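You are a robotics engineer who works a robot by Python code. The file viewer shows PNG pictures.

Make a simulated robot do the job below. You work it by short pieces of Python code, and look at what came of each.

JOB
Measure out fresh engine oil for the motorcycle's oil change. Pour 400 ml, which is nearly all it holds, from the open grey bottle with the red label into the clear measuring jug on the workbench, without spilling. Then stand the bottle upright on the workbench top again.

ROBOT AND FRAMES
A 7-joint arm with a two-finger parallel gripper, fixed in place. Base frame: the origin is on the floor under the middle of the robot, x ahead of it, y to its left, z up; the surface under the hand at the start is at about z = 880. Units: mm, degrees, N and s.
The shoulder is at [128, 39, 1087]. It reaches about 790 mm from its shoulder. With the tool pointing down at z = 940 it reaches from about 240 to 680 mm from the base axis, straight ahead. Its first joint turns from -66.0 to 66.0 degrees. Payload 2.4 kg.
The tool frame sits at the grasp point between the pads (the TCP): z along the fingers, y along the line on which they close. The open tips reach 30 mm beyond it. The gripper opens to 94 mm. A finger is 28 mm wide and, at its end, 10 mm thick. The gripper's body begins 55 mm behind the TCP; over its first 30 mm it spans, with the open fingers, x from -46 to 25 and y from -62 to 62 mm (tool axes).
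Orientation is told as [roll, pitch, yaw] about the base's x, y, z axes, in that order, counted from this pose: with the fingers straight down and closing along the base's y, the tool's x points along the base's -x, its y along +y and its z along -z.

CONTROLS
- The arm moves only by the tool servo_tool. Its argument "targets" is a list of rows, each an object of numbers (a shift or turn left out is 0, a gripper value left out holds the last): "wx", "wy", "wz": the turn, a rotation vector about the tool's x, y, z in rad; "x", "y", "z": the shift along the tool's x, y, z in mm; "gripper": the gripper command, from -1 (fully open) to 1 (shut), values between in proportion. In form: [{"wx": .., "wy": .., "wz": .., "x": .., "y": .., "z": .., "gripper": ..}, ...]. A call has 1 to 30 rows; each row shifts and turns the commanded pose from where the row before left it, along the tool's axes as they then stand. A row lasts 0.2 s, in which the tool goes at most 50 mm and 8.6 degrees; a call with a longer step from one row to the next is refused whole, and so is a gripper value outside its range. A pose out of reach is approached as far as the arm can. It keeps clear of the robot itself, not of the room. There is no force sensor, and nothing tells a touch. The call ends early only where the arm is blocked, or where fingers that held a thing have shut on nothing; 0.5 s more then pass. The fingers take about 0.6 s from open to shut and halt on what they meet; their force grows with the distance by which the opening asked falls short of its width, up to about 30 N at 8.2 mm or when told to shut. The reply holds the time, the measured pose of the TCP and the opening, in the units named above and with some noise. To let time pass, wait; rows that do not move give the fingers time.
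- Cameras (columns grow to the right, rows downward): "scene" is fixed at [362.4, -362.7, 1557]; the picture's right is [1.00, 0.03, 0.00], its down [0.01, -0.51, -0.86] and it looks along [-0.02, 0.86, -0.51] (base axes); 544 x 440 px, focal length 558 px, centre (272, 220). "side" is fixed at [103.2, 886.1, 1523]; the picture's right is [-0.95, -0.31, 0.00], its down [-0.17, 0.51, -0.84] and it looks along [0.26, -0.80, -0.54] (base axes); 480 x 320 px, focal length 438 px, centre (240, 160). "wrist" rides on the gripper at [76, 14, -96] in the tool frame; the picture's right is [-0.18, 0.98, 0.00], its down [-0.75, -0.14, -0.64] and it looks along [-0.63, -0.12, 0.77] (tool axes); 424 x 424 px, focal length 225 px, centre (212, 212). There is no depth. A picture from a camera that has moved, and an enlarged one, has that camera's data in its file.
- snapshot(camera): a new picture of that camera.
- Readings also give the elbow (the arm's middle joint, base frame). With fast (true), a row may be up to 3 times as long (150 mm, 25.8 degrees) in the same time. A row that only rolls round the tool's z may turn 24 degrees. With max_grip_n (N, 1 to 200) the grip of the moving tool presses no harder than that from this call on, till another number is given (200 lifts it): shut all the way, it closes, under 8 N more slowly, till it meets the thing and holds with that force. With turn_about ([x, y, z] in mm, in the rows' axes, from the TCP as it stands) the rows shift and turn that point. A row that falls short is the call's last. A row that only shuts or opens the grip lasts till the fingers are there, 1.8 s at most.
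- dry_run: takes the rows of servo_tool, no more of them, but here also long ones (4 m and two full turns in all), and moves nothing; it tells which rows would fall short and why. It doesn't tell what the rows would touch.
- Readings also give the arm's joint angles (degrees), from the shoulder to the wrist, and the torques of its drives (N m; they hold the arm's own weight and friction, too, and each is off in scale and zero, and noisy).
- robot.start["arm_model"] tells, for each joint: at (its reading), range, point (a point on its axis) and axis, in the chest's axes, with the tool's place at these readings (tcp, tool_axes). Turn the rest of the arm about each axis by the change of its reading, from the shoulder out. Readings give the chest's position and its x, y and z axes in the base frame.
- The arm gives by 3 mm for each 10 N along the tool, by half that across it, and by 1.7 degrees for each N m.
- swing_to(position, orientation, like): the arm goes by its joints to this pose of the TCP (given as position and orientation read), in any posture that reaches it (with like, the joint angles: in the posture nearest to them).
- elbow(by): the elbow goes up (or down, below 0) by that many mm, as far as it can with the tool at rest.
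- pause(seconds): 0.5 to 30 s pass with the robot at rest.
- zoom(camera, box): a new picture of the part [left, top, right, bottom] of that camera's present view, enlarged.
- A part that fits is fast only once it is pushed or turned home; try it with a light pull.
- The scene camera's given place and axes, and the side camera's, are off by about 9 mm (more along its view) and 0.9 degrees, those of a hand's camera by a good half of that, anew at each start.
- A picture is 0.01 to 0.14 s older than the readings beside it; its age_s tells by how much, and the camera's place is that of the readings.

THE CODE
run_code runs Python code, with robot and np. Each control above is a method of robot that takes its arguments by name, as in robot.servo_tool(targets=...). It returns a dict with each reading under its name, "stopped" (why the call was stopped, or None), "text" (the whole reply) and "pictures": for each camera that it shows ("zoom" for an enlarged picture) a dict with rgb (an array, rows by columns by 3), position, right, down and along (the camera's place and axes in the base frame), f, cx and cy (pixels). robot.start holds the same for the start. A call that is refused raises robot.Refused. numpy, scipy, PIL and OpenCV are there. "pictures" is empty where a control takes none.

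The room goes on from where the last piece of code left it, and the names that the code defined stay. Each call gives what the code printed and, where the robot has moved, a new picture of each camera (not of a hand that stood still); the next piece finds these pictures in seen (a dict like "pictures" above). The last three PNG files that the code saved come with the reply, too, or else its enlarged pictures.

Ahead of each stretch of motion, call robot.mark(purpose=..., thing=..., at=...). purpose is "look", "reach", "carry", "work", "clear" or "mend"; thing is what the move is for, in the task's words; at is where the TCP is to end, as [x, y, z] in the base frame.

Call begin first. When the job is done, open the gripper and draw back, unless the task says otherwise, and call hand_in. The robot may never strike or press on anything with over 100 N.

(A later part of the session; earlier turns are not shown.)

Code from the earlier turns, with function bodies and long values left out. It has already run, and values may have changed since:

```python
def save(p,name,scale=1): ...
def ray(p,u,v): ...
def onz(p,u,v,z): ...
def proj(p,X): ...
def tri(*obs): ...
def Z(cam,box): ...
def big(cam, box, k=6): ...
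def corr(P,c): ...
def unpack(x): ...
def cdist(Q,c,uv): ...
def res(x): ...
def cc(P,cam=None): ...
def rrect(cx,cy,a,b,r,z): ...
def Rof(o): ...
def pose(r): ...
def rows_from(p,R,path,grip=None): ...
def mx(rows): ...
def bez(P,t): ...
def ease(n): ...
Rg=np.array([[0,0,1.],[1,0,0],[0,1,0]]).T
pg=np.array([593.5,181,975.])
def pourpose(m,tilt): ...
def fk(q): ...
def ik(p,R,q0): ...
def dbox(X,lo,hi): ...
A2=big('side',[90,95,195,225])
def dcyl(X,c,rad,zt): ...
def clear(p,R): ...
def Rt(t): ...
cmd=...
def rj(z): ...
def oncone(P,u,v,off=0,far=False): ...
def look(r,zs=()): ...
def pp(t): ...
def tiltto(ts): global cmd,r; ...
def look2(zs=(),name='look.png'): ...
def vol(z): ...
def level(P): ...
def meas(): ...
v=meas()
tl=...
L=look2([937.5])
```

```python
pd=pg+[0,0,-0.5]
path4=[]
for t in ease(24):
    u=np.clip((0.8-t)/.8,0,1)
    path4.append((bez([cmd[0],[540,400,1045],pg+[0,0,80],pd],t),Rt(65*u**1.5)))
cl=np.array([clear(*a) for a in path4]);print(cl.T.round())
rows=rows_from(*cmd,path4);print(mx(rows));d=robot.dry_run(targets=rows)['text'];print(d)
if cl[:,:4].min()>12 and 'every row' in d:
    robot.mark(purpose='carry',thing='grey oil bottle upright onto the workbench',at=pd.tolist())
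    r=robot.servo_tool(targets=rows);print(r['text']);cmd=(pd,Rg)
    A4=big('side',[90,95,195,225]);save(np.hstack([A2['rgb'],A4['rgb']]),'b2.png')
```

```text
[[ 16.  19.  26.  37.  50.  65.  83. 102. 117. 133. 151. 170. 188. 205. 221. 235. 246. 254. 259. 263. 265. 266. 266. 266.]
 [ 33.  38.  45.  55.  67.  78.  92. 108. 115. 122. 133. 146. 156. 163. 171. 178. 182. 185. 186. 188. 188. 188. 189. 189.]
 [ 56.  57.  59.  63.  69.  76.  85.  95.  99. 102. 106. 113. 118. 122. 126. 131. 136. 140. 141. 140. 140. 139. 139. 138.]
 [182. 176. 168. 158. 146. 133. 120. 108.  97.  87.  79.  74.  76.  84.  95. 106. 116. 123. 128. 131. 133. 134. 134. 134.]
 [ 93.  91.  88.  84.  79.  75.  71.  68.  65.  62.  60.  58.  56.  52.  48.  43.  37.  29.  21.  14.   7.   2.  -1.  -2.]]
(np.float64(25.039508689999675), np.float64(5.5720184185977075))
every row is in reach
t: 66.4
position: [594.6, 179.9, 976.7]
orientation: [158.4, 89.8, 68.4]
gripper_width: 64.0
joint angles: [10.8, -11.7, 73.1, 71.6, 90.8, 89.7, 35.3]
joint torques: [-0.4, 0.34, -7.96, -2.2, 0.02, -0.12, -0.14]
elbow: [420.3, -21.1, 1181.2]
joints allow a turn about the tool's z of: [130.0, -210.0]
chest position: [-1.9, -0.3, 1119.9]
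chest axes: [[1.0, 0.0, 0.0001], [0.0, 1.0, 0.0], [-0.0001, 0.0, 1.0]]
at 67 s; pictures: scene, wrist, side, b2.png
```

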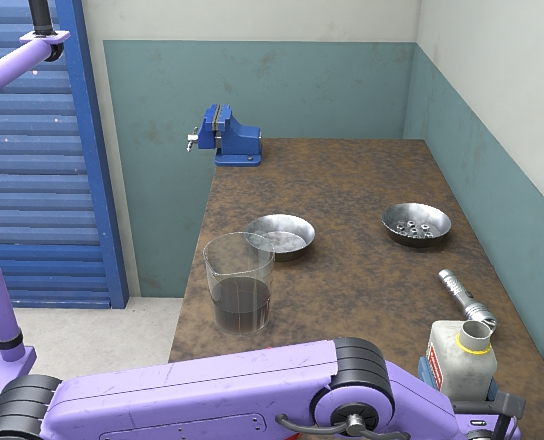

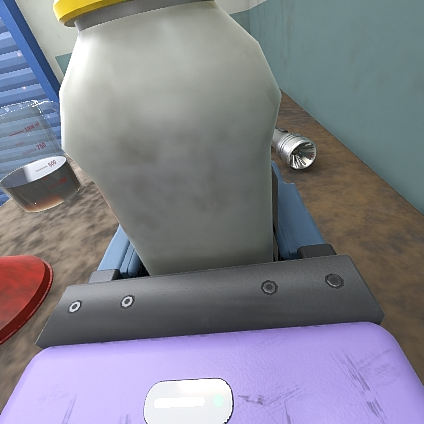

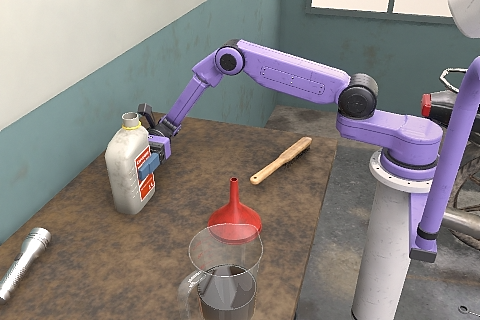

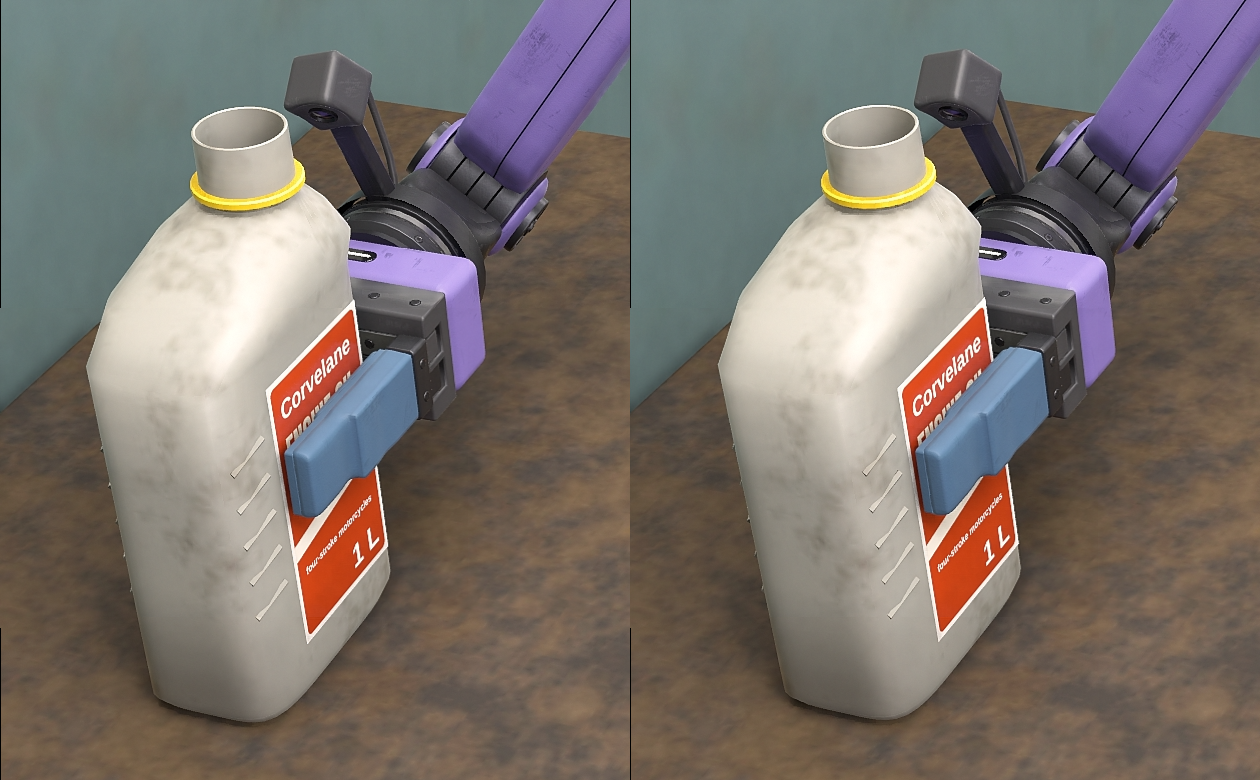

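```python
pend=np.array([593.5,35,1020.])
path5=[(bez([pd,pd+[0,-80,0],[593.5,55,980],pend],t),Rg) for t in ease(10)]
robot.mark(purpose='clear',thing='grey oil bottle',at=pend.tolist())
r=robot.servo_tool(targets=[{'gripper':-1}]+rows_from(*cmd,path5,-1));print(r['text'])
F1=big('scene',[170,215,330,360],4);F2=big('side',[80,100,310,320],3);F1['cam']='scene'
print(level(F1));save(F1,'f1.png');save(F2,'f2.png')
```

```text
t: 70.3
position: [593.8, 32.9, 1018.7]
orientation: [164.6, 89.8, 74.7]
gripper_width: 94.2
joint angles: [19.8, -5.6, 69.4, 68.0, 79.5, 99.8, 41.7]
joint torques: [0.12, 0.12, -10.61, -2.79, 0.76, 0.9, 0.0]
elbow: [397.5, -112.8, 1196.9]
joints allow a turn about the tool's z of: [130.0, -230.0]
chest position: [-1.8, -0.3, 1119.9]
chest axes: [[1.0, 0.0, 0.0], [0.0, 1.0, 0.0], [0.0, 0.0, 1.0]]
(np.float64(937.0), 396)
at 70 s; pictures: scene, wrist, side, f1.png, f2.png
```

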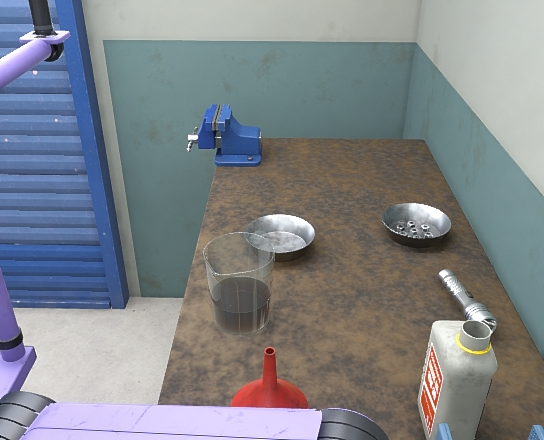

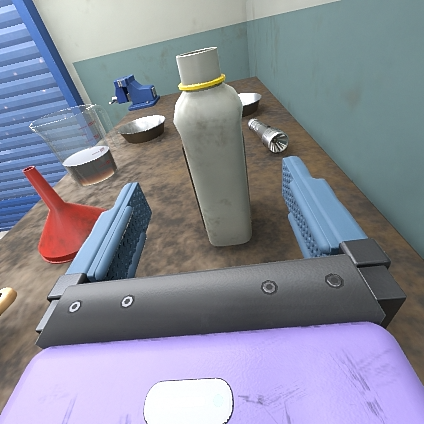

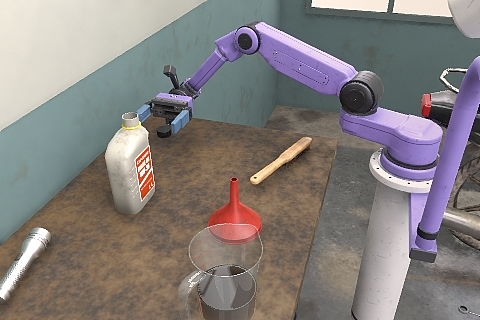

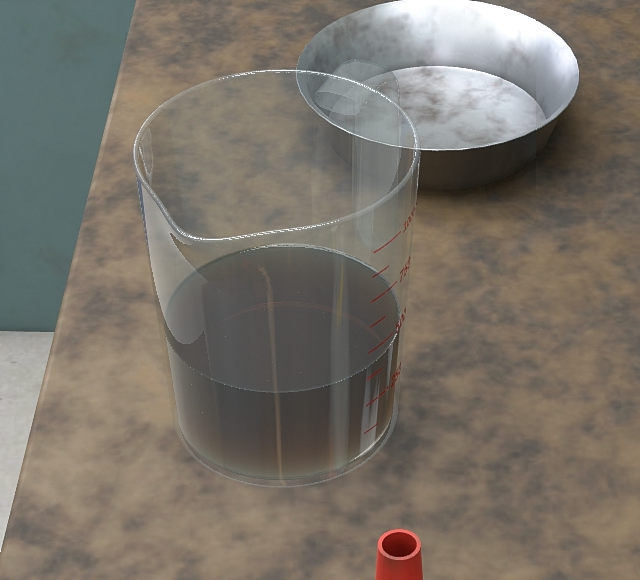

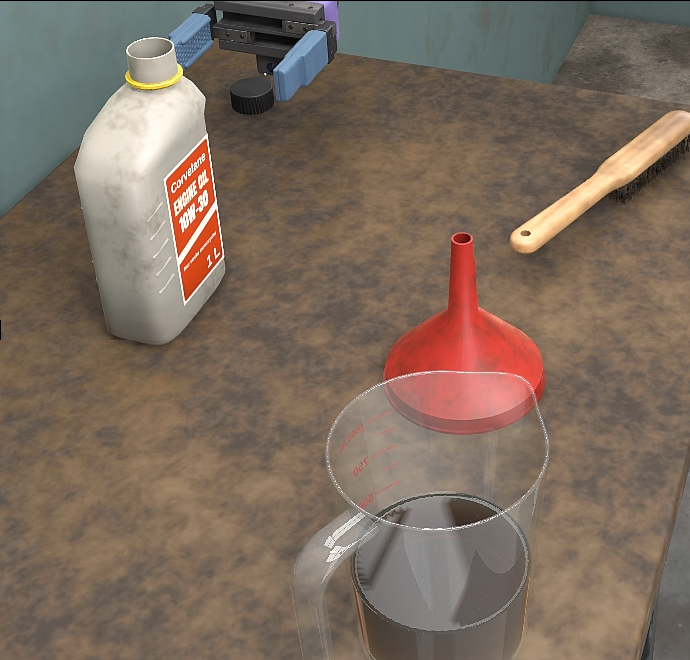

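Request:
hand_in()

```text
Handed in.
```

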